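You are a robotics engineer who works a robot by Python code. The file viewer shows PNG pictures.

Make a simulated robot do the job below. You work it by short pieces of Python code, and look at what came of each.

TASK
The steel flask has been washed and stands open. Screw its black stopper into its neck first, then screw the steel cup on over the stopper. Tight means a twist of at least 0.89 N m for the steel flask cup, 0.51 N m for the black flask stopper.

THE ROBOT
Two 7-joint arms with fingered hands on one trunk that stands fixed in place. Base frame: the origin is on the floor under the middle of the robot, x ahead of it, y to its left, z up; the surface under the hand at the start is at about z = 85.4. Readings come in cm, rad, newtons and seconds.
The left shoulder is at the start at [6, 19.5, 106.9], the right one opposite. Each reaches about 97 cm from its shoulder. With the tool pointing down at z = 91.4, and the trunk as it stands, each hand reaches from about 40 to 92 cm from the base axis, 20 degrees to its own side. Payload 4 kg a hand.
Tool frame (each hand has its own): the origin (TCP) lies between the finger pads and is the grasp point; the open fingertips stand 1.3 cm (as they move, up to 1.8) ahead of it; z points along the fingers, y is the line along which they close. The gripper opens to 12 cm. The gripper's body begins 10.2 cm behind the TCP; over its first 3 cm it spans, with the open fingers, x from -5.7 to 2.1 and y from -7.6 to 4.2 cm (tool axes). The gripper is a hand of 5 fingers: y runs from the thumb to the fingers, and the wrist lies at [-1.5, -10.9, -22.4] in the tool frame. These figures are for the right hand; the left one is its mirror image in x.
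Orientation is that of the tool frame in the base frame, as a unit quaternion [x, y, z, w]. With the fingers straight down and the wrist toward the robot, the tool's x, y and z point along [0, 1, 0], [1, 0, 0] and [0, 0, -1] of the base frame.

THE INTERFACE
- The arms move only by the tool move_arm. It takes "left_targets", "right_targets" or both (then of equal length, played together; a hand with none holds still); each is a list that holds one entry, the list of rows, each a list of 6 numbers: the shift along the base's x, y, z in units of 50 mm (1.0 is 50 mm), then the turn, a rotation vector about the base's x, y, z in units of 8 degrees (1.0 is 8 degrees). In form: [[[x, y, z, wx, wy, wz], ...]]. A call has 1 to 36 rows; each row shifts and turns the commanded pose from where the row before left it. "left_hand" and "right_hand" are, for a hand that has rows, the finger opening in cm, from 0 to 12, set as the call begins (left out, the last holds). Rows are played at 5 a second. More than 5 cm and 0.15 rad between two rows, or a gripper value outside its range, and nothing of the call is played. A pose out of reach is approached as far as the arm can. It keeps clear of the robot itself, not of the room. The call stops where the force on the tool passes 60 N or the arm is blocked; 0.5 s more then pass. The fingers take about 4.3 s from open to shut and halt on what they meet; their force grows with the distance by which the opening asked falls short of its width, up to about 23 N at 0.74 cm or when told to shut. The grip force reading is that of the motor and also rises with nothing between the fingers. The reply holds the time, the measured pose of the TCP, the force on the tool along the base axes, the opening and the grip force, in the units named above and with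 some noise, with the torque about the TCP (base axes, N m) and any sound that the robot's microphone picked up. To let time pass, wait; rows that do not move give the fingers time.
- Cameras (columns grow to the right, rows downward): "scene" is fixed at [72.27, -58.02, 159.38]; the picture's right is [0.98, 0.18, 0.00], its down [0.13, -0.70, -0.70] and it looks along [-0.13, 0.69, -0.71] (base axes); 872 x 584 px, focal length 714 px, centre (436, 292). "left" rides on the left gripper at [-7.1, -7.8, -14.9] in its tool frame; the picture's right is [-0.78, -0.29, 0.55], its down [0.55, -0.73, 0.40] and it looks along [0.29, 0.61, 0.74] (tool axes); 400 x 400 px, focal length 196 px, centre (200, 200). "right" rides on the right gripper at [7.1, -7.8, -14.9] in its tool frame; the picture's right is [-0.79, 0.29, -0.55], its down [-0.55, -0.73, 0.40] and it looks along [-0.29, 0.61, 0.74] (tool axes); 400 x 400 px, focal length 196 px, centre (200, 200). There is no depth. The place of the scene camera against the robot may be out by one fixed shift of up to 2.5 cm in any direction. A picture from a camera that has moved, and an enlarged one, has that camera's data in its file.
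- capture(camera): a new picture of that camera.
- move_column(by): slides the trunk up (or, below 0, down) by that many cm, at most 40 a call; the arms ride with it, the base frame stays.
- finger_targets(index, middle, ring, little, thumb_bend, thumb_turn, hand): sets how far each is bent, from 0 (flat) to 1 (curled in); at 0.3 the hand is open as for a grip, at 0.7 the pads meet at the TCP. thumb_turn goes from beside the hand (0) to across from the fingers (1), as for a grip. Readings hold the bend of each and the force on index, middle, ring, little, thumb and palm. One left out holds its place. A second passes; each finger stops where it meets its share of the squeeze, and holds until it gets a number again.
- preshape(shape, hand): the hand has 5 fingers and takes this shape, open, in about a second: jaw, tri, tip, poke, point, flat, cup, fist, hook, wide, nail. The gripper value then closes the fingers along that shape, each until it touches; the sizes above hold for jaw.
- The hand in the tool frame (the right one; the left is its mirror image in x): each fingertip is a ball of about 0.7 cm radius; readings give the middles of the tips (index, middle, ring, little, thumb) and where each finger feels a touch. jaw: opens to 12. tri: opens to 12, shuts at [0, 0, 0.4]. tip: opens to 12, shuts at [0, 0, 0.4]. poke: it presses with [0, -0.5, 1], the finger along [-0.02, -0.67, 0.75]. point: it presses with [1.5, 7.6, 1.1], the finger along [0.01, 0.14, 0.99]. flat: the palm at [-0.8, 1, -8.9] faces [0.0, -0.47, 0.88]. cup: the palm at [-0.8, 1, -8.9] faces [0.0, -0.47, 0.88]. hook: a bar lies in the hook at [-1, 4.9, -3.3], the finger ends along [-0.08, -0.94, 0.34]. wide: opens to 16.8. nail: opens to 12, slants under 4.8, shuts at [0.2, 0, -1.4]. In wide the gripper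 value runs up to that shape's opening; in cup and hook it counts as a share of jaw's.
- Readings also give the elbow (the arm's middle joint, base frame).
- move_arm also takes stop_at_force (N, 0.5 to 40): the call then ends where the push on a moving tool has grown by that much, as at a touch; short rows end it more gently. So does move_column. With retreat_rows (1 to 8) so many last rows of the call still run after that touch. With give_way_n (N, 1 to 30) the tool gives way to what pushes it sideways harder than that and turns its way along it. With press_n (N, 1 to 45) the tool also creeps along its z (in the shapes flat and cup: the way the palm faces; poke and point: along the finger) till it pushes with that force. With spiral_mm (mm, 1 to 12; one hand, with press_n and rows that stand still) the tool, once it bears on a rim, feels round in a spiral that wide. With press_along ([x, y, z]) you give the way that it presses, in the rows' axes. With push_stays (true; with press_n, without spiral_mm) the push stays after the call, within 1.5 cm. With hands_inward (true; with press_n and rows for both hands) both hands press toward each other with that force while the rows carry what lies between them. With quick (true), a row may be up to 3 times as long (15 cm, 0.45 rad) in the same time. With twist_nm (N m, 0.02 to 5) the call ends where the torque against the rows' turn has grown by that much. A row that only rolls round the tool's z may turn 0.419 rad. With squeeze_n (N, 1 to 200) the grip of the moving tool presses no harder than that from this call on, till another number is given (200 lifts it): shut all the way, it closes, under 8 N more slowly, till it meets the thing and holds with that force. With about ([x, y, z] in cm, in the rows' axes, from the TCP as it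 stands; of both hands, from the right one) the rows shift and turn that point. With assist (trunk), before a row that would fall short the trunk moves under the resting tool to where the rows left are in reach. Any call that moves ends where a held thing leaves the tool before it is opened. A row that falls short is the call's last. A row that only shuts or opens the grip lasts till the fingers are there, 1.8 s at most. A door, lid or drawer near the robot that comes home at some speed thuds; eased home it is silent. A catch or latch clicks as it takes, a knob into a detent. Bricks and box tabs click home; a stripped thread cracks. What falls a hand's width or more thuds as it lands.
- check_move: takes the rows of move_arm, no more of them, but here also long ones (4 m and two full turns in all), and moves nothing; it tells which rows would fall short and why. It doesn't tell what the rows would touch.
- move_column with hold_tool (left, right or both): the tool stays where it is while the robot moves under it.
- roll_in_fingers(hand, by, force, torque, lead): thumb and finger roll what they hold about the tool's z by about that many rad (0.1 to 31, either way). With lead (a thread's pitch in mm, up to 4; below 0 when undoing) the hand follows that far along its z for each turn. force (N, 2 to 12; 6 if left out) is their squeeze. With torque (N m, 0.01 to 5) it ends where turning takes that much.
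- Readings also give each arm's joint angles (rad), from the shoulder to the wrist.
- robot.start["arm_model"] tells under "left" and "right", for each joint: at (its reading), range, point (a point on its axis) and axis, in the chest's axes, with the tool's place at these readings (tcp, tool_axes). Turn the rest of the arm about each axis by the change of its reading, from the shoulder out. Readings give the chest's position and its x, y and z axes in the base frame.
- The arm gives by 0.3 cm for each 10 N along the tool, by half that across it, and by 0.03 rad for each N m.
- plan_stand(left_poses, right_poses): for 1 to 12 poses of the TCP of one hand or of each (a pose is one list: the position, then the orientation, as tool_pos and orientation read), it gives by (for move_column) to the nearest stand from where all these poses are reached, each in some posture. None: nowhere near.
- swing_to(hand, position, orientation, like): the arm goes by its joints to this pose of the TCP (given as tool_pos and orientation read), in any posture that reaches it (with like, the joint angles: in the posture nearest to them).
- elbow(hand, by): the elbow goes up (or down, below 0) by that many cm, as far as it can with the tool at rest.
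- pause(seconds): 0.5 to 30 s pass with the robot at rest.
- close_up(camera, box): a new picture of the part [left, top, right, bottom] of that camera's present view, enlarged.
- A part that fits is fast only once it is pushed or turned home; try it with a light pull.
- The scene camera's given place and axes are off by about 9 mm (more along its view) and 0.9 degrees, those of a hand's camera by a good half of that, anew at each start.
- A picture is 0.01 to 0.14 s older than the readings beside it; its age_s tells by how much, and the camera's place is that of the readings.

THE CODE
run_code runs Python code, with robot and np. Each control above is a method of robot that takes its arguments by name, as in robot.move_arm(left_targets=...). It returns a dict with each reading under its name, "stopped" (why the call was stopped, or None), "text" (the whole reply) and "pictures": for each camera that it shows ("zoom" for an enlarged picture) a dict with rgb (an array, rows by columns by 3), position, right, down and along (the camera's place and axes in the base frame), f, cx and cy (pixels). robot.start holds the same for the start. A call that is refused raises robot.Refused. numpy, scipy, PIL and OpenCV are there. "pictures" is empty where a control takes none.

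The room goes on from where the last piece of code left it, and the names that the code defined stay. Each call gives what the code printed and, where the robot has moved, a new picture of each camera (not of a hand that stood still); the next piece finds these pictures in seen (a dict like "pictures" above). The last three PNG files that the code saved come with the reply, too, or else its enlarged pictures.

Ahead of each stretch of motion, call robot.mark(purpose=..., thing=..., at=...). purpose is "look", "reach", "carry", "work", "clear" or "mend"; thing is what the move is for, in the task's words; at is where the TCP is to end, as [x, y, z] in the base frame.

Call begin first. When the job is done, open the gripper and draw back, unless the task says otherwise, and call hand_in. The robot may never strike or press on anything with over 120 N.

Request:
begin()

```text
The code runs in /workdir/runs/start0.
t: 0.0
left_tool_pos: [59.6, 15.28, 120.12]
left_orientation: [0.707, 0.707, -0.001, 0.0]
left_wrist_force: [-0.7, -1.4, 1.0]
left_ft_torque: [0.01, -0.01, 0.02]
left_finger_gap: 11.96
left_grip_force: 0.1
left_shape: jaw
left_bend: [0.3, 0.3, 0.3, 0.3, 0.3, 0.97]
left_finger forces: [0.0, 0.0, 0.0, 0.1, 0.1, 0.0]
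left_fingertips: [[-0.58, 6.7, 0.47], [1.09, 6.73, 0.55], [2.77, 6.8, 0.0], [4.27, 6.99, -1.81], [-0.08, -6.71, 0.16]]
left_joint angles: [-0.433, 0.138, 0.014, 1.703, -0.696, 0.916, 0.654]
left_elbow: [13.86, 27.75, 140.41]
right_tool_pos: [52.45, -28.23, 124.6]
right_orientation: [0.707, 0.707, -0.001, 0.0]
right_wrist_force: [0.4, -0.1, -0.4]
right_ft_torque: [0.01, -0.04, 0.01]
right_finger_gap: 11.97
right_grip_force: 0.2
right_shape: jaw
right_bend: [0.3, 0.3, 0.3, 0.3, 0.3, 0.97]
right_finger forces: [0.0, 0.1, 0.1, 0.0, 0.0, 0.0]
right_fingertips: [[0.61, 6.64, 0.52], [-1.08, 6.68, 0.49], [-2.83, 6.79, -0.05], [-4.28, 6.91, -1.75], [-0.06, -6.68, 0.19]]
right_joint angles: [-0.08, -0.119, 0.175, 1.721, -0.496, 1.004, 0.298]
right_elbow: [5.63, -31.08, 140.09]
trunk travel left (down, up): [-49.1, 9.9]
chest position: [0.14, -0.04, 106.89]
chest axes: [[1.0, 0.0, -0.0013], [0.0, 1.0, 0.0003], [0.0013, -0.0003, 1.0]]
at 0 s; pictures: scene, right, left
```

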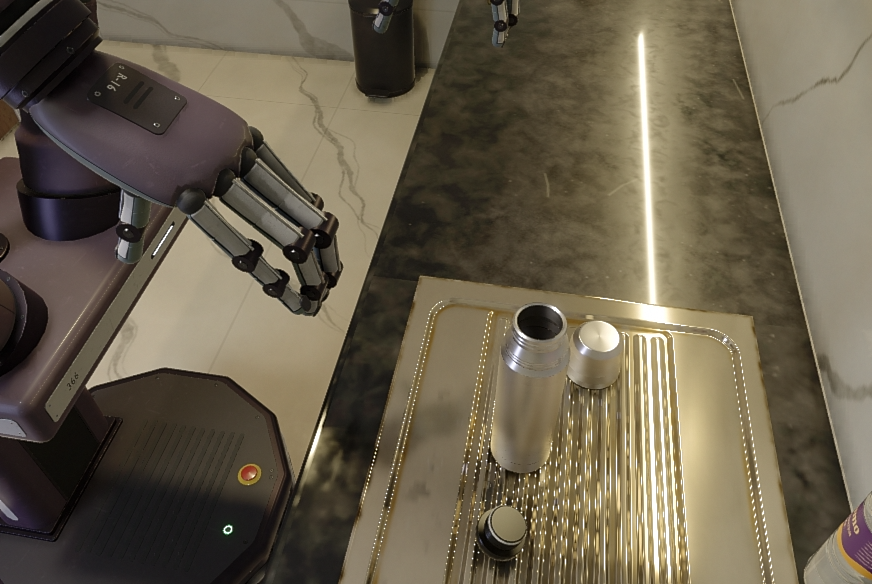

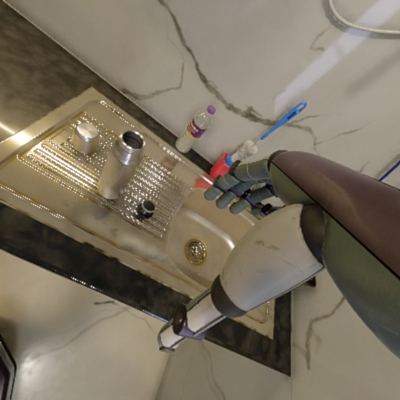

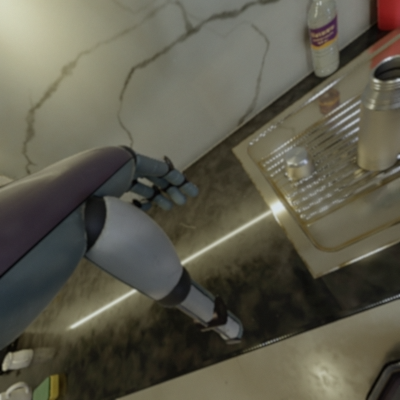

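```python
import numpy as np, json
from PIL import Image
print(robot.start.keys())
print(robot.start["arm_model"])
for k,p in robot.start["pictures"].items():
    print(k,{a:b for a,b in p.items() if a!='rgb'})
z1=robot.close_up(camera="scene",box=[470,285,650,485])
z2=robot.close_up(camera="scene",box=[455,485,555,584])
z3=robot.close_up(camera="right",box=[55,105,185,235])
for z in (z1,z2,z3):
    p=z["pictures"]["zoom"]; print(p['rgb'].shape,{a:b for a,b in p.items() if a!='rgb'})
```

```text
dict_keys(['stopped', 'text', 't', 'left_tool_pos', 'left_orientation', 'left_wrist_force', 'left_ft_torque', 'left_finger_gap', 'left_grip_force', 'left_shape', 'left_bend', 'left_finger forces', 'left_fingertips', 'left_joint angles', 'left_elbow', 'right_tool_pos', 'right_orientation', 'right_wrist_force', 'right_ft_torque', 'right_finger_gap', 'right_grip_force', 'right_shape', 'right_bend', 'right_finger forces', 'right_fingertips', 'right_joint angles', 'right_elbow', 'trunk travel left (down, up)', 'chest position', 'chest axes', 'pictures', 'arm_model'])
{'left': {'at': [-0.43232, 0.13736, 0.01431, 1.70344, -0.69586, 0.91577, 0.6545], 'range': [[-2.25147, 2.25147], [-1.46608, 2.05949], [-2.56563, 2.56563], [0.03491, 2.56563], [-2.86234, 2.86234], [-2.00713, 2.00713], [-3.00197, 3.00197]], 'point': [[5.88, 13.79, -15.58], [5.86, 19.49, 0.03], [7.16, 22.52, 10.07], [13.56, 27.88, 33.58], [24.31, 23.26, 35.94], [48.36, 16.8, 35.76], [52.59, 16.79, 30.17]], 'axis': [[-0.0012, 0.3432, 0.9393], [0.4194, 0.8529, -0.311], [-0.1231, -0.286, -0.9503], [0.4321, 0.8466, -0.3108], [-0.8693, 0.4828, 0.1064], [0.4856, 0.7935, 0.3669], [-0.6031, 0.0002, 0.7977]], 'slides': [False, False, False, False, False, False, False], 'tcp': [59.26, 15.29, 13.41], 'tool_axes': [[0.0, 1.0, -0.0003],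 [1.0, 0.0, 0.0016], [0.0016, -0.0003, -1.0]]}, 'right': {'at': [-0.08081, -0.11938, 0.17523, 1.72107, -0.49585, 1.00269, 0.29775], 'range': [[-2.25147, 2.25147], [-1.46608, 2.05949], [-2.56563, 2.56563], [0.03491, 2.56563], [-2.86234, 2.86234], [-2.00713, 2.00713], [-3.00197, 3.00197]], 'point': [[5.88, -13.74, -15.57], [5.86, -19.43, 0.04], [4.59, -23.13, 9.86], [5.25, -31.0, 33.53], [16.29, -29.39, 37.74], [41.08, -29.64, 40.26], [45.3, -29.64, 34.67]], 'axis': [[0.0012, 0.3427, -0.9395], [-0.0812, 0.9364, 0.3414], [-0.1199, -0.3492, 0.9293], [-0.2525, 0.916, 0.3117], [0.9673, 0.2473, 0.0568], [-0.234, 0.956, -0.1771], [0.6031, -0.0001, -0.7977]], 'slides': [False, False, False, False, False, False, False], 'tcp': [51.97, -28.14, 17.91], 'tool_axes': [[-0.0001, 1.0, -0.0003], [1.0, 0.0001, 0.0016], [0.0016, -0.0003, -1.0]]}}
scene {'position': array([ 72.27, -58.02, 159.38]), 'right': array([0.9836, 0.1802, 0.    ]), 'down': array([ 0.1281, -0.6994, -0.7031]), 'along': array([-0.1267,  0.6916, -0.7111]), 'f': 713.8, 'cx': 436.0, 'cy': 292.0, 'age_s': 0.106}
right {'position': array([ 44.45, -21.1 , 139.71]), 'right': array([ 0.2912, -0.7861,  0.5453]), 'down': array([-0.7356, -0.5483, -0.3977]), 'along': array([ 0.6117, -0.2853, -0.7379]), 'f': 195.6, 'cx': 200.0, 'cy': 200.0, 'age_s': 0.029}
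left {'position': array([ 51.82,   8.18, 134.99]), 'right': array([-0.2903, -0.7844, -0.5481]), 'down': array([-0.7355,  0.5493, -0.3965]), 'along': array([ 0.6121,  0.2881, -0.7365]), 'f': 195.6, 'cx': 200.0, 'cy': 200.0, 'age_s': 0.045}
(584, 872, 3) {'position': array([ 72.27, -58.02, 159.38]), 'right': array([0.9836, 0.1802, 0.    ]), 'down': array([ 0.1281, -0.6994, -0.7031]), 'along': array([-0.1267,  0.6916, -0.7111]), 'f': 2084.3, 'cx': 73.9, 'cy': 20.4, 'age_s': 0.106}
(584, 872, 3) {'position': array([ 72.27, -58.02, 159.38]), 'right': array([0.9836, 0.1802, 0.    ]), 'down': array([ 0.1281, -0.6994, -0.7031]), 'along': array([-0.1267,  0.6916, -0.7111]), 'f': 4210.7, 'cx': 29.0, 'cy': -1138.5, 'age_s': 0.106}
(400, 400, 3) {'position': array([ 44.45, -21.1 , 139.71]), 'right': array([ 0.2912, -0.7861,  0.5453]), 'down': array([-0.7356, -0.5483, -0.3977]), 'along': array([ 0.6117, -0.2853, -0.7379]), 'f': 601.9, 'cx': 446.2, 'cy': 292.3, 'age_s': 0.029}
at 0 s; pictures: 002_zoom.png, 003_zoom.png, 004_zoom.png
```

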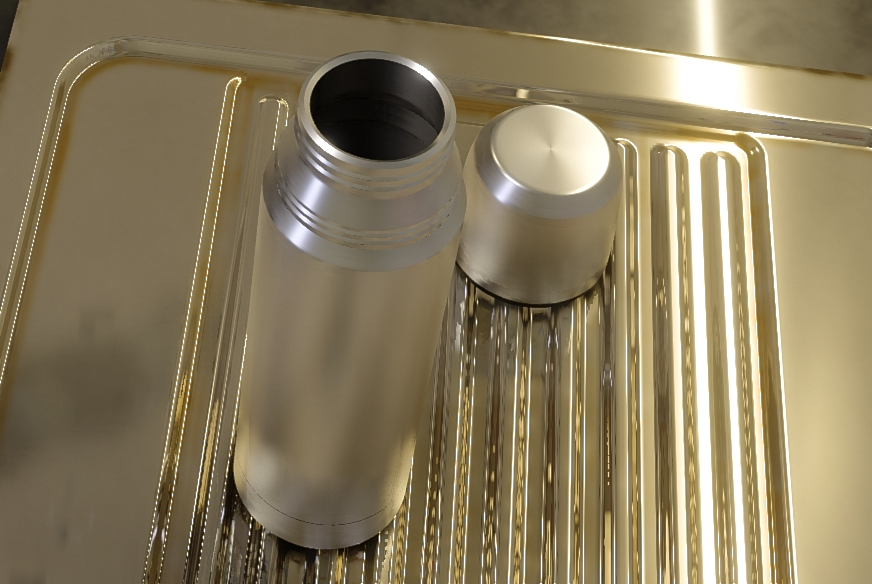

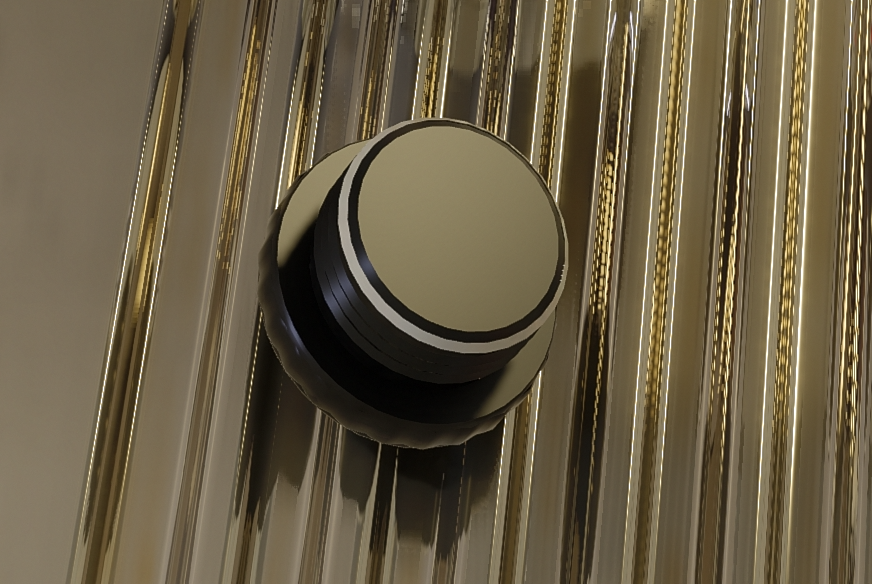

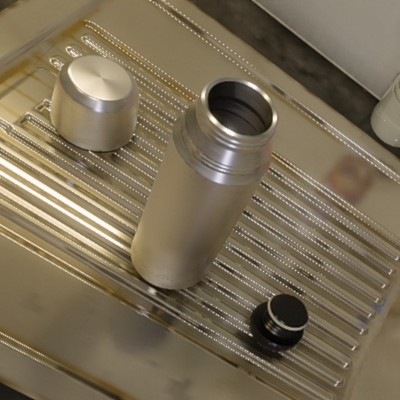

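```python
Z={}
def cu(name,cam,box):
    z=robot.close_up(camera=cam,box=box)["pictures"]["zoom"]; Z[name]=z
    return z
def big(z,fn,s=2):
    im=Image.fromarray(z['rgb']); im=im.resize((im.width*s,im.height*s),Image.LANCZOS); im.save(fn)
Z['s_fc']=z1["pictures"]["zoom"];Z['s_st']=z2["pictures"]["zoom"];Z['r_all']=z3["pictures"]["zoom"]
big(cu('r_st','right',[120,183,172,235]),'a.png')
big(cu('r_fl','right',[95,120,165,190]),'b.png')
big(cu('l_all','left',[270,50,400,190]),'c.png')
```

```text
at 0 s; pictures: a.png, b.png, c.png
```

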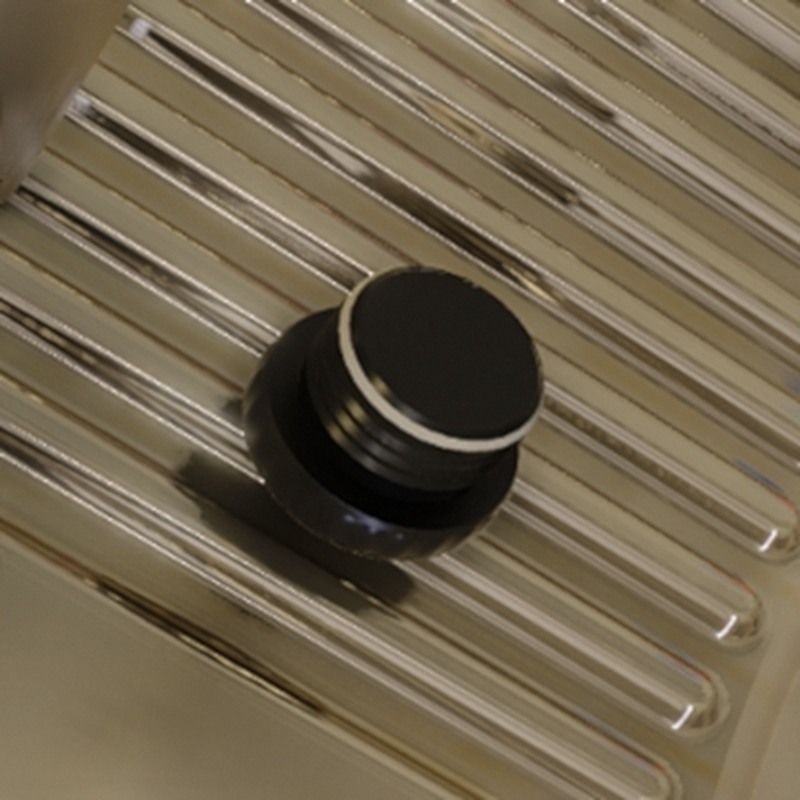

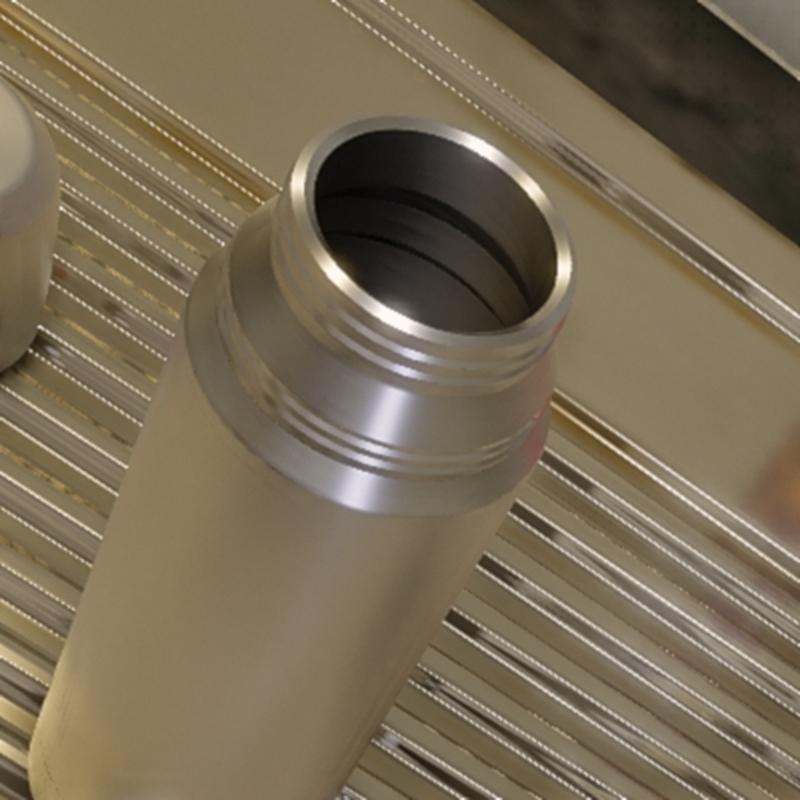

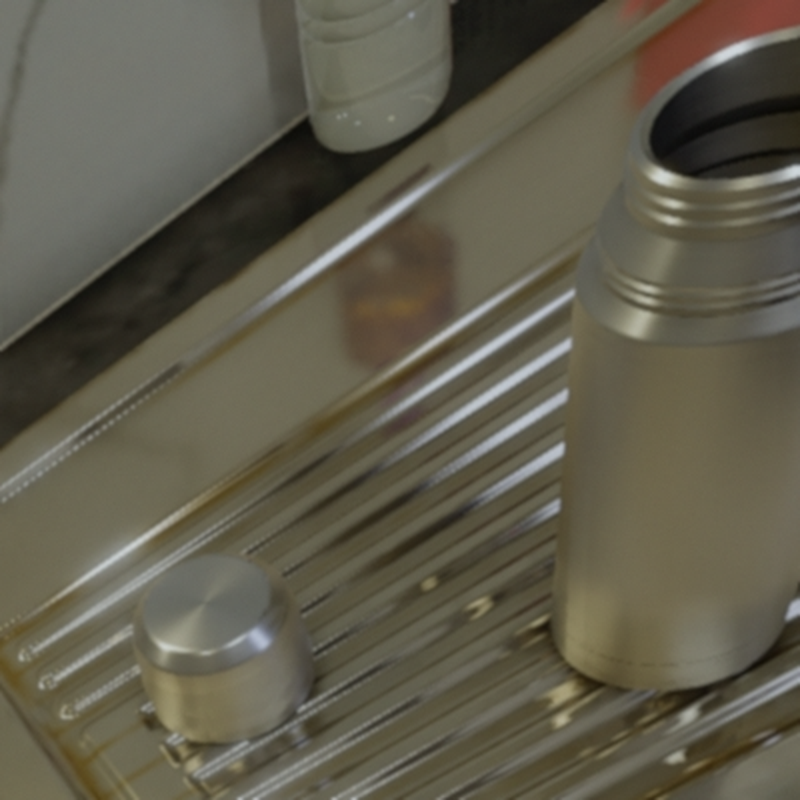

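```python
from scipy.spatial.transform import Rotation as R
from scipy.optimize import least_squares
from PIL import ImageDraw
def ray(p,u,v):
    d=np.array(p['along'])+np.array(p['right'])*(u-p['cx'])/p['f']+np.array(p['down'])*(v-p['cy'])/p['f']
    return np.array(p['position'],float),d/np.linalg.norm(d)
def proj(p,X):
    d=np.asarray(X,float)-np.array(p['position'])
    z=d@np.array(p['along'])
    return np.stack([p['cx']+p['f']*(d@np.array(p['right']))/z,p['cy']+p['f']*(d@np.array(p['down']))/z],-1)
def tri(obs):
    A=np.zeros((3,3));b=np.zeros(3);rs=[]
    for p,u,v in obs:
        o,d=ray(p,u,v);M=np.eye(3)-np.outer(d,d);A+=M;b+=M@o;rs.append((o,M))
    X=np.linalg.solve(A,b)
    return X,[np.round(M@(X-o),2) for o,M in rs]
def onz(p,u,v,z):
    o,d=ray(p,u,v);return o+d*(z-o[2])/d[2]
np.set_printoptions(precision=3,suppress=True,linewidth=150)
print('cup top',tri([(Z['s_fc'],551,149),(Z['r_all'],100,77),(Z['l_all'],206/2,604/2)]))
print('cup top RL',tri([(Z['r_all'],100,77),(Z['l_all'],206/2,604/2)]))
print('neck',tri([(Z['s_fc'],377,109),(Z['r_fl'],436/2,229/2)]))
print('stopper',tri([(Z['s_st'],458,229),(Z['r_st'],447/2,351/2)]))
```

```text
cup top (array([80.223, -1.651, 95.162]), [array([-0.93, -1.21, -1.23]), array([0.44, 1.32, 0.87]), array([ 0.48, -0.11,  0.36])])
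cup top RL (array([81.449, -2.143, 92.24 ]), [array([ 0.05, -0.01,  0.03]), array([-0.05,  0.01, -0.03])])
neck (array([ 72.886, -14.473, 110.549]), [array([-0.79, -0.95, -0.91]), array([0.79, 0.95, 0.91])])
stopper (array([ 72.34 , -25.287,  93.499]), [array([-0.98, -0.88, -0.47]), array([0.98, 0.88, 0.47])])
at 0 s; pictures: none, as the robot has not moved
```

```python
big(cu('s_neck','scene',[490,292,630,392]),'a.png',1)
big(cu('s_base','scene',[460,430,600,570]),'b.png',1)
big(cu('s_hand','scene',[100,190,360,340]),'c.png',1)
```

```text
at 0 s; pictures: a.png, b.png, c.png
```

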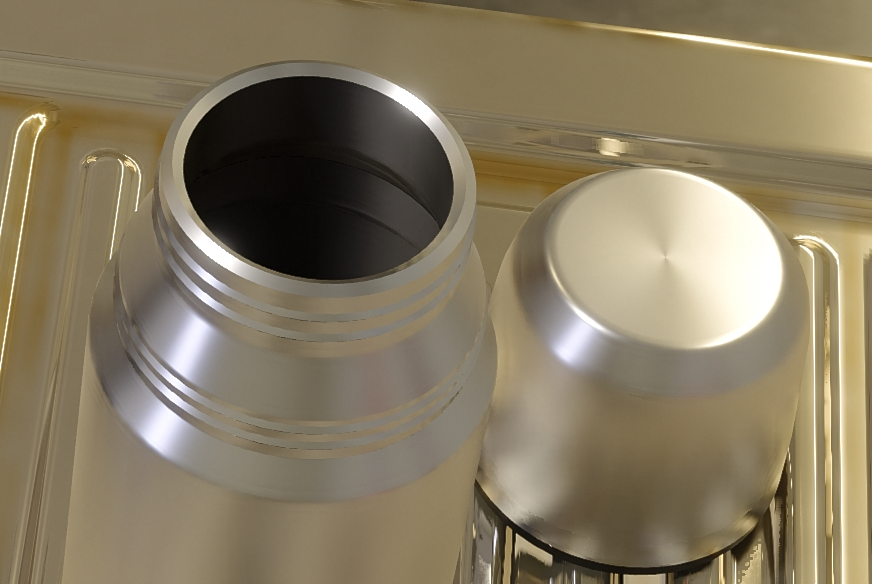

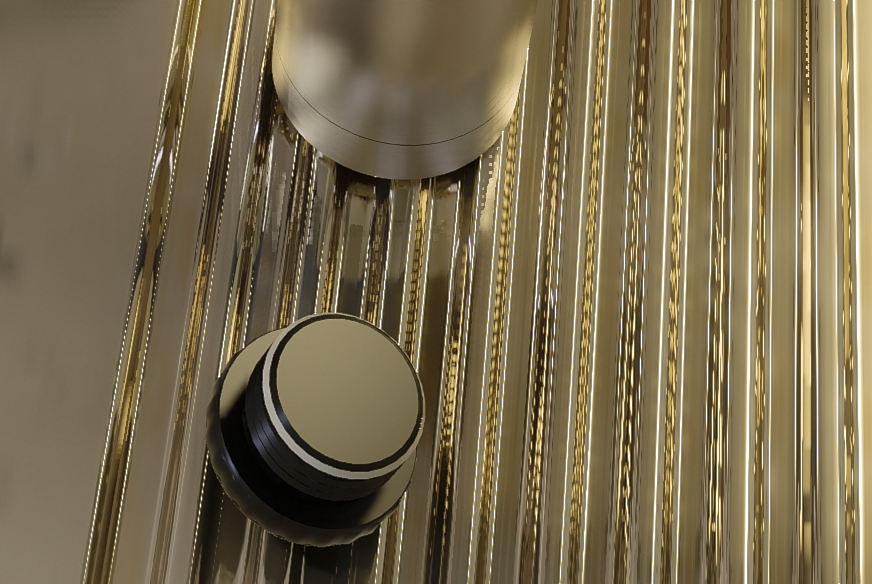

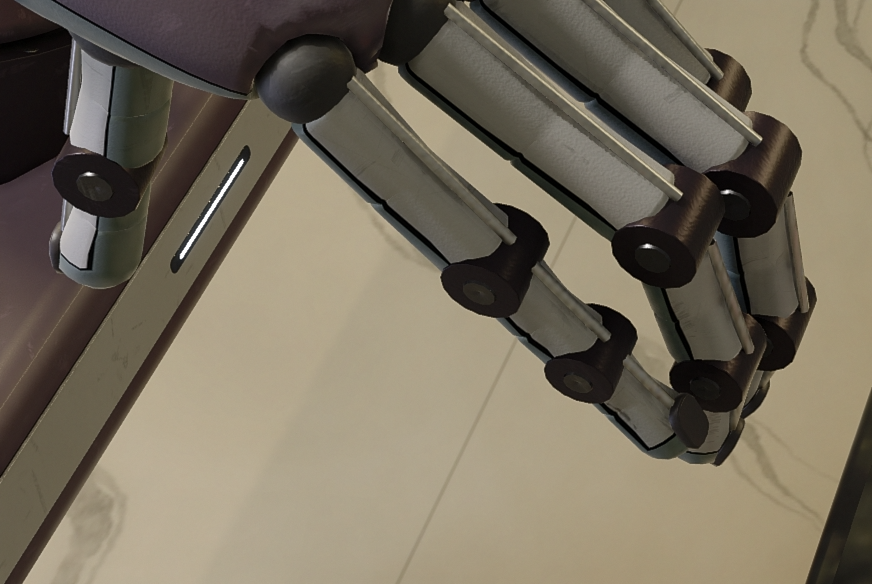

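```python
big(cu('s_dr','scene',[400,255,770,400]),'a.png',1)
big(cu('r_dr','right',[0,75,130,205]),'b.png',2)
big(cu('l_dr','left',[215,135,365,285]),'c.png',2)
```

```text
at 0 s; pictures: a.png, b.png, c.png
```

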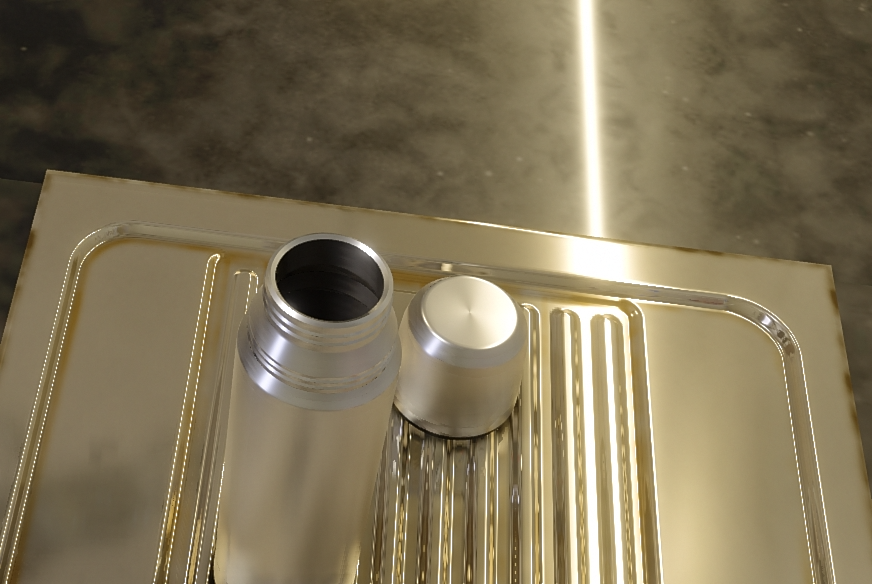

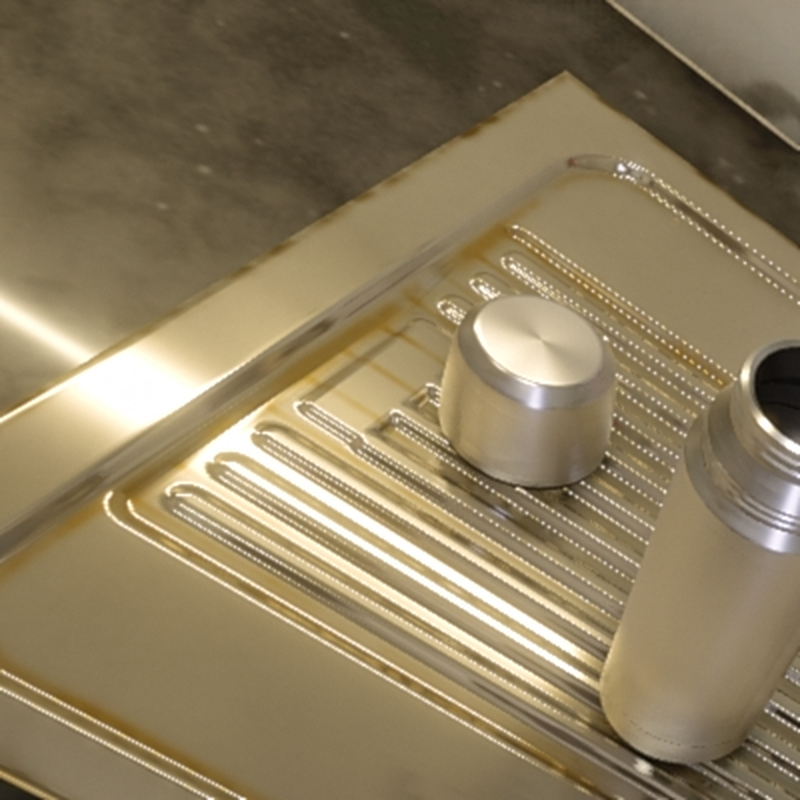

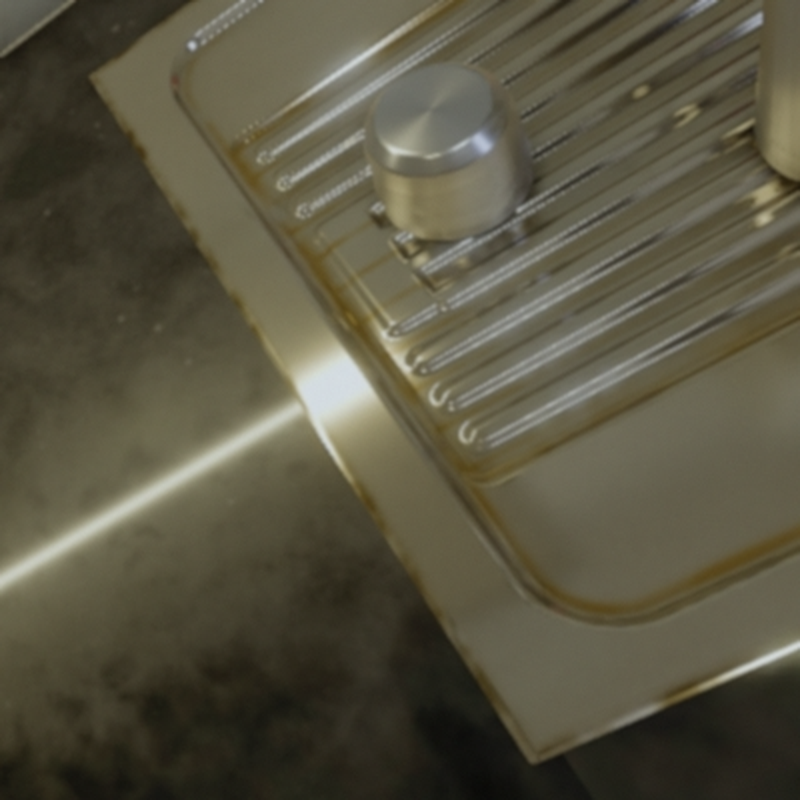

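```python
S0=robot.start
def tool(r,h):
    return np.array(r[h+'_tool_pos'],float),R.from_quat(r[h+'_orientation'])
def tips(r,h):
    p,q=tool(r,h);return p+q.apply(np.array(r[h+'_fingertips']))
def show(z,fn,s=2,pts=(),circs=(),balls=(),cam=None):
    im=Image.fromarray(z['rgb']); im=im.resize((im.width*s,im.height*s),Image.LANCZOS); d=ImageDraw.Draw(im)
    zz=cal(z,cam) if cam else z
    for X in pts:
        u,v=proj(zz,X)*s; d.line([u-5,v,u+5,v],fill='red');d.line([u,v-5,u,v+5],fill='red')
    for X,rr in balls:
        o=np.array(zz['position']);n=(X-o)/np.linalg.norm(X-o);a=np.cross(n,[0.3,0.2,1]);a/=np.linalg.norm(a);b=np.cross(n,a)
        t=np.linspace(0,2*np.pi,40);P=proj(zz,X+rr*(np.outer(np.cos(t),a)+np.outer(np.sin(t),b)))*s
        d.line([tuple(x) for x in P],fill='lime')
    for c in circs:
        C,rr=np.array(c[0],float),c[1]; n=np.array(c[2],float) if len(c)>2 else np.array([0,0,1.])
        a=np.cross(n,[0.3,0.9,0.1]);a/=np.linalg.norm(a);b=np.cross(n,a)
        t=np.linspace(0,2*np.pi,72);P=proj(zz,C+rr*(np.outer(np.cos(t),a)+np.outer(np.sin(t),b)))*s
        for x in P: d.ellipse([x[0]-.8,x[1]-.8,x[0]+.8,x[1]+.8],fill='red')
    im.save(fn)
show(cu('r_th','right',[140,290,220,370]),'a.png',2,balls=[(t,.7) for t in tips(S0,'right')])
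show(cu('l_th','left',[180,280,260,360]),'b.png',2,balls=[(t,.7) for t in tips(S0,'left')])
show(cu('s_lh','scene',[360,0,540,90]),'c.png',1,balls=[(t,.7) for t in tips(S0,'left')])
print(proj(Z['s_hand'],tips(S0,'right')))
```

```text
[[751.967 476.598]
 [728.72  538.82 ]
 [703.504 589.966]
 [673.597 591.333]
 [110.566 401.89 ]]
at 0 s; pictures: a.png, b.png, c.png
```

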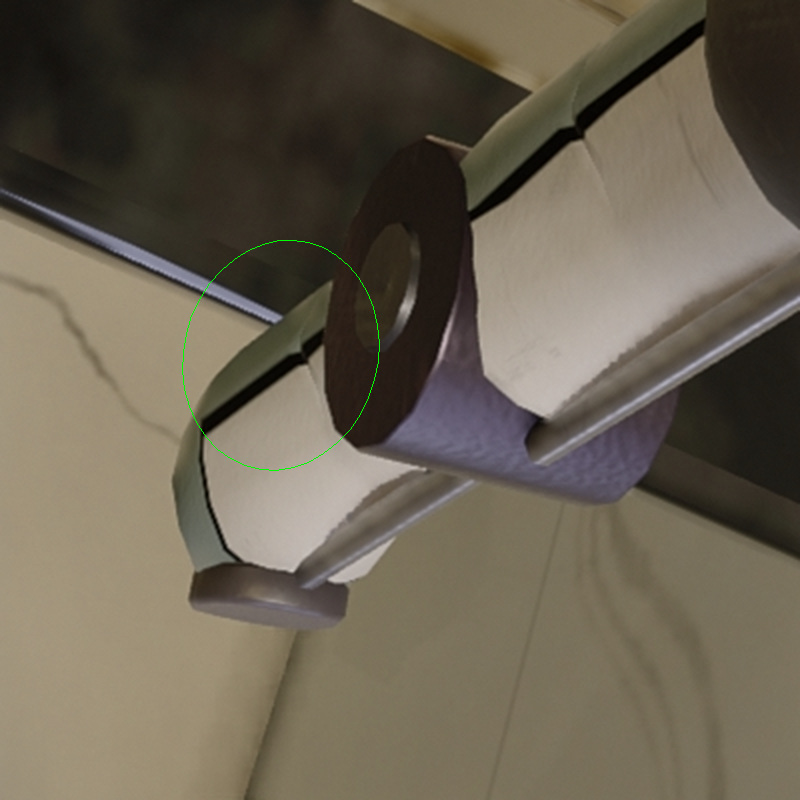

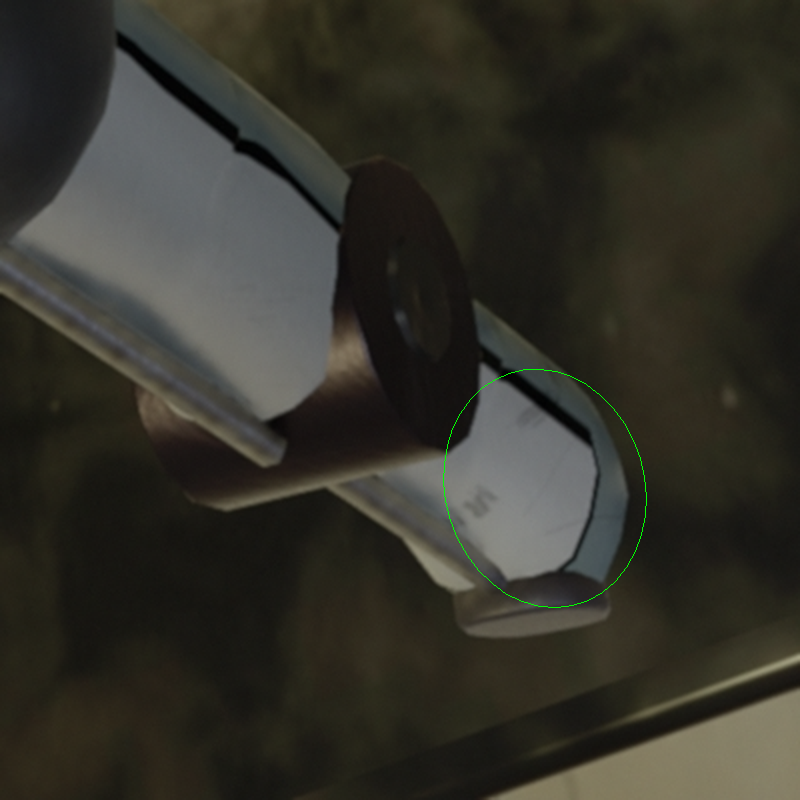

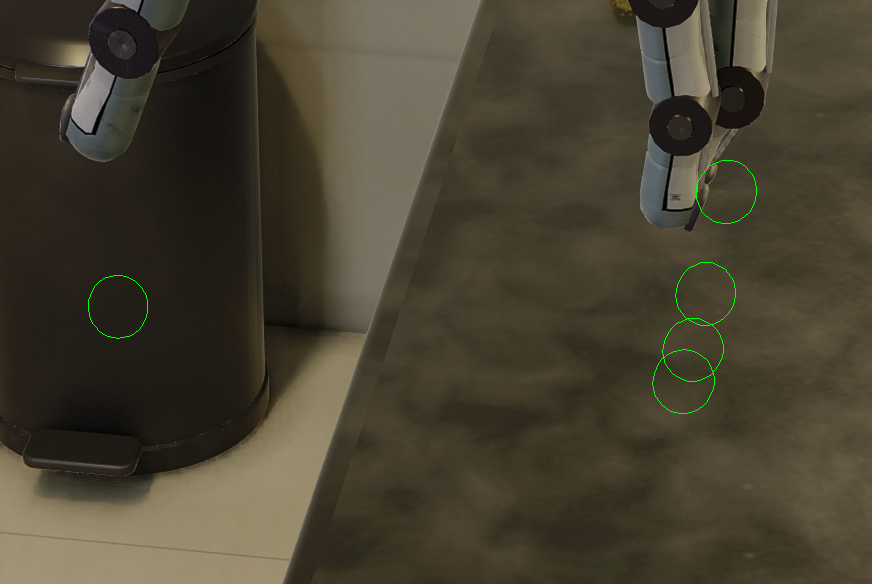

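```python
CAL={'scene':np.zeros(6),'right':np.zeros(6),'left':np.zeros(6)}
def cal(z,cam,C=None):
    c=(C or CAL)[cam]
    M=np.stack([z['right'],z['down'],z['along']],1).astype(float)
    U,_,Vt=np.linalg.svd(M);M=U@Vt
    M2=M@R.from_rotvec(c[3:]).as_matrix()
    o=dict(z);o['position']=np.array(z['position'])+M@c[:3];o['right'],o['down'],o['along']=M2.T
    return o
def camof(n): return {'s':'scene','r':'right','l':'left'}[n[0]]
# point observations: name -> [(pic,u,v)]
PO={'cuptop':[('s_neck',667,258),('r_dr',271,170.5),('l_dr',218.5,56.5)],
    'cfar':[('s_dr',831,265),('r_dr',283.5,35),('l_dr',44.5,38)],
    'cnear':[('s_dr',47,170),('l_dr',266.5,382)]}
KO=[('s_lh',102,130,tips(S0,'left')[4],.12),('s_lh',670,197,tips(S0,'left')[0],.12),('s_hand',100,250,tips(S0,'right')[4],.12),('s_hand',665,422,tips(S0,'right')[3],.15),
    ('r_th',273/2,480/2,tips(S0,'right')[4],.1),('l_th',528/2,487/2,tips(S0,'left')[4],.1)]
h=lambda L:[(a/2,b/2) for a,b in L]
CO={'neck_in':[('s_neck',[(184,168),(300,76),(453,188),(330,280),(220,241),(225,98),(410,112),(420,250)]),
               ('r_fl',h([(315,200),(395,129),(557,262),(480,331),(355,285),(500,172)])),
               ('l_all',h([(650,140),(710,178),(790,164),(720,72),(790,44)]))],
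    'st_top':[('s_st',[(359,205),(440,126),(559,245),(478,331),(385,283),(530,170)]),
              ('r_st',h([(353,325),(420,269),(541,380),(475,437),(385,398)]))]}
X0={'cuptop':[81.4,-2.1,92.2],'cfar':[100,10,85.5],'cnear':[55,10,85.5],'neck_in':[74,-14,108,2.2],'st_top':[73,-24,89,1.9]}
ZP={'cfar':(85.5,.3),'cnear':(85.5,.3)}
def circ_res(zz,pts,C,r,n=np.array([0,0,1.])):
    out=[]
    for u,v in pts:
        o,d=ray(zz,u,v);X=o+d*((C-o)@n)/(d@n);e=X-C;rr=np.linalg.norm(e);e/=rr
        t=np.cross(n,e);m=np.cross(d,t);m/=np.linalg.norm(m)
        out.append((rr-r)*abs(m@e))
    return np.array(out)
def BA():
    keys=list(X0);cams=list(CAL)
    x0=np.concatenate([CAL[c] for c in cams]+[X0[k] for k in keys])
    def un(x):
        C={c:x[6*i:6*i+6] for i,c in enumerate(cams)};i=6*len(cams);V={}
        for k in keys: V[k]=x[i:i+len(X0[k])];i+=len(X0[k])
        return C,V
    def f(x,verbose=False):
        C,V=un(x);r=[]
        r+=list(C['scene'][:3]/1.8)+list(C['scene'][3:]/.012)
        for c in('left','right'): r+=list(C[c][:3]/.3)+list(C[c][3:]/.007)
        cc={}
        def g(n):
            if n not in cc: cc[n]=cal(Z[n],camof(n),C)
            return cc[n]
        for k,L in PO.items():
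            for n,u,v in L:
                o,d=ray(g(n),u,v);e=np.cross(d,V[k][:3]-o);r+=list(e/.07)
                if verbose:print(k,n,np.linalg.norm(e).round(2))
        for n,u,v,X,s in KO:
            o,d=ray(g(n),u,v);e=np.cross(d,X-o);r+=list(e/s)
            if verbose:print('known',n,np.linalg.norm(e).round(2))
        for k,L in CO.items():
            for n,pts in L:
                e=circ_res(g(n),pts,V[k][:3],V[k][3]);r+=list(e/.07)
                if verbose:print(k,n,e.round(2))
        for k,(z,s) in ZP.items(): r.append((V[k][2]-z)/s)
        return np.array(r)
    s=least_squares(f,x0);f(s.x,True);C,V=un(s.x);sd=np.sqrt(np.diag(np.linalg.inv(s.jac.T@s.jac)));_,SD=un(sd)
    CAL.update(C)
    for c in C:print(c,C[c])
    for k in V: print(k,V[k],SD[k]);X0[k]=V[k]
BA()
```

```text
cuptop s_neck 0.1
cuptop r_dr 0.04
cuptop l_dr 0.14
cfar s_dr 0.03
cfar r_dr 0.02
cfar l_dr 0.06
cnear s_dr 0.05
cnear l_dr 0.04
known s_lh 0.12
known s_lh 0.04
known s_hand 0.06
known s_hand 0.05
known r_th 0.09
known l_th 0.08
neck_in s_neck [ 0.01  0.02  0.02  0.02  0.03  0.02 -0.   -0.  ]
neck_in r_fl [-0.03  0.04  0.03 -0.01  0.05 -0.02]
neck_in l_all [ 0.06 -0.04 -0.11 -0.11 -0.03]
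st_top s_st [-0.02  0.1  -0.03  0.1  -0.09 -0.08]
st_top r_st [ 0.11 -0.06  0.05 -0.   -0.07]
scene [ 0.101  2.047 -0.127 -0.025  0.001  0.007]
right [-0.078 -0.402  0.54   0.002 -0.001 -0.003]
left [-0.009 -0.128 -0.019 -0.009 -0.005 -0.013]
cuptop [82.097 -1.976 91.626] [0.197 0.169 0.185]
cfar [103.203  10.166  85.842] [0.293 0.251 0.229]
cnear [57.754 10.055 85.791] [0.16  0.163 0.212]
neck_in [ 74.38  -14.893 107.482   2.125] [0.132 0.12  0.131 0.022]
st_top [ 73.96  -26.385  89.4     1.751] [0.204 0.141 0.254 0.024]
at 0 s; pictures: none, as the robot has not moved
```

```python
def prof(xy,obs,z0,r0):
    def f(x): return np.concatenate([circ_res(cal(Z[n],camof(n)),pts,np.array([xy[0],xy[1],x[0]]),x[1]) for n,pts in obs])
    s=least_squares(f,[z0,r0]);return s.x.round(2),np.abs(s.fun).max().round(2)
def ctr(obs,z,x0):
    def f(x): return np.concatenate([circ_res(cal(Z[n],camof(n)),pts,np.array([x[0],x[1],z]),x[2]) for n,pts in obs])
    s=least_squares(f,x0);return s.x.round(2),np.abs(s.fun).max().round(2)
fx=ctr([CO['neck_in'][0]],107.48,[74,-15,2]);print('neck',fx);fx=fx[0][:2]
print('rim outer top',prof(fx,[('s_neck',[(172,165),(465,190),(335,289),(215,250),(425,258)])],107.5,2.4))
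print('rim outer',prof(fx,[('s_neck',[(160,170),(476,195),(300,61),(335,305)])],107.3,2.5))
print('neck foot',prof(fx,[('s_neck',[(165,270),(210,320),(310,357),(400,340),(455,290)])],105.8,2.5))
print('thread top',prof(fx,[('s_neck',[(122,285),(175,377),(300,424),(400,408),(470,350)])],104.5,3))
print('thread bottom',prof(fx,[('s_neck',[(115,310),(170,407),(300,458),(400,440)])],103.5,3))
print('body top',prof(fx,[('s_neck',[(89,335),(150,445),(300,503),(410,480),(480,415),(497,355)])],102.5,3.5))
print('body seam',prof(fx,[('s_base',[(282,68),(325,120),(405,145),(470,131),(510,97)])],86.5,3.5))
print('body bottom',prof(fx,[('s_base',[(300,134),(345,167),(410,179),(465,166),(500,137)])],85.5,3.5))
sx=ctr([CO['st_top'][0]],89.4,[74,-26,2]);print('stopper',sx);sx=sx[0][:2]
print('gasket top',prof(sx,[('s_st',[(348,210),(375,285),(470,343),(540,315),(565,255)])],89.2,2))
print('gasket bot',prof(sx,[('s_st',[(338,215),(368,296),(465,353),(530,332)])],89.0,2))
print('thread end',prof(sx,[('s_st',[(314,245),(345,325),(440,383),(500,368)])],88.0,2))
print('head top',prof(sx,[('s_st',[(278,250),(300,180),(350,145),(555,330),(520,392),(430,422)])],86.8,2.6))
print('head bot',prof(sx,[('s_st',[(258,290),(285,368),(340,422),(420,448),(490,430)])],85.7,2.6))
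cx=onz(cal(Z['s_neck'],'scene'),667,258,91.63)[:2];print('cup',cx)
print('cup top',prof(cx,[('s_neck',[(548,250),(590,322),(685,349),(760,320),(785,265),(660,168)])],91.6,2.6))
print('cup shoulder',prof(cx,[('s_neck',[(517,275),(565,362),(680,397),(770,365),(806,290)])],90.6,3.2))
print('cup bottom',prof(cx,[('s_neck',[(478,480),(530,537),(640,568),(720,552),(775,495)])],85.6,3.5))
```

```text
neck (array([ 74.37, -14.89,   2.14]), np.float64(0.01))
rim outer top (array([107.49,   2.33]), np.float64(0.03))
rim outer (array([107.38,   2.54]), np.float64(0.04))
neck foot (array([106.02,   2.52]), np.float64(0.02))
thread top (array([104.83,   2.96]), np.float64(0.02))
thread bottom (array([104.01,   3.  ]), np.float64(0.02))
body top (array([103.34,   3.38]), np.float64(0.03))
body seam (array([87.25,  3.43]), np.float64(0.06))
body bottom (array([85.43,  3.42]), np.float64(0.02))
stopper (array([ 73.96, -26.38,   1.75]), np.float64(0.1))
gasket top (array([89.13,  1.88]), np.float64(0.14))
gasket bot (array([89.12,  2.05]), np.float64(0.1))
thread end (array([88.83,  2.45]), np.float64(0.12))
head top (array([88.44,  2.74]), np.float64(0.59))
head bot (array([88.72,  3.61]), np.float64(0.3))
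cup [82.185 -1.913]
cup top (array([91.65,  2.42]), np.float64(0.08))
cup shoulder (array([90.79,  2.96]), np.float64(0.09))
cup bottom (array([85.46,  3.42]), np.float64(0.04))
at 0 s; pictures: none, as the robot has not moved
```

```python
STO={'top':CO['st_top'],
 'gtop':[('s_st',[(348,210),(375,285),(470,343),(540,315),(565,255)])],
 'gbot':[('s_st',[(338,215),(368,296),(465,353),(530,332)]),('r_st',h([(338,325),(375,405),(470,451),(530,430)]))],
 'tend':[('s_st',[(314,245),(345,325),(440,383),(500,368)]),('r_st',h([(306,375),(340,450),(430,493),(490,475)]))],
 'htop':[('s_st',[(278,250),(300,180),(350,145),(555,330),(520,392),(430,422)]),('r_st',h([(518,460),(490,510),(420,529),(330,308)]))],
 'hbot':[('s_st',[(258,290),(285,368),(340,422),(420,448),(490,430)]),('r_st',h([(243,420),(275,495),(340,548),(400,561),(460,545)]))]}
ks=list(STO)
def f(x):
    C=x[:3];n=np.array([x[3],x[4],1.]);n/=np.linalg.norm(n);r=[]
    for i,k in enumerate(ks):
        d,rr=x[5+2*i:7+2*i]
        if i==0:r.append([d])
        for nm,pts in STO[k]: r.append(circ_res(cal(Z[nm],camof(nm)),pts,C-n*d,rr,n))
    return np.concatenate(r)
s=least_squares(f,[74,-26.4,89.4,0,0,0,1.75,.1,1.9,.3,2,1.5,2,2.5,2.6,3.6,2.6])
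print(s.x[:5],dict(zip(ks,s.x[5:].reshape(-1,2).round(2).tolist())),np.abs(s.fun).max())
C=s.x[:3];n=np.array([s.x[3],s.x[4],1.]);n/=np.linalg.norm(n)
cs=[(C-n*d,r,n) for d,r in s.x[5:].reshape(-1,2)]
def gam(z,g=.5):
    o=dict(z);o['rgb']=(255*(z['rgb']/255.)**g).astype(np.uint8);return o
show(gam(Z['s_st']),'a.png',2,circs=cs,cam='scene');show(gam(Z['r_st']),'b.png',2,circs=cs,cam='right')
```

```text
[ 73.95  -26.357  89.327   0.259   0.009] {'top': [0.0, 1.84], 'gtop': [0.05, 1.96], 'gbot': [0.16, 2.09], 'tend': [1.61, 2.08], 'htop': [2.18, 2.56], 'hbot': [3.19, 2.62]} 0.061401744024738844
at 0 s; pictures: a.png, b.png
```

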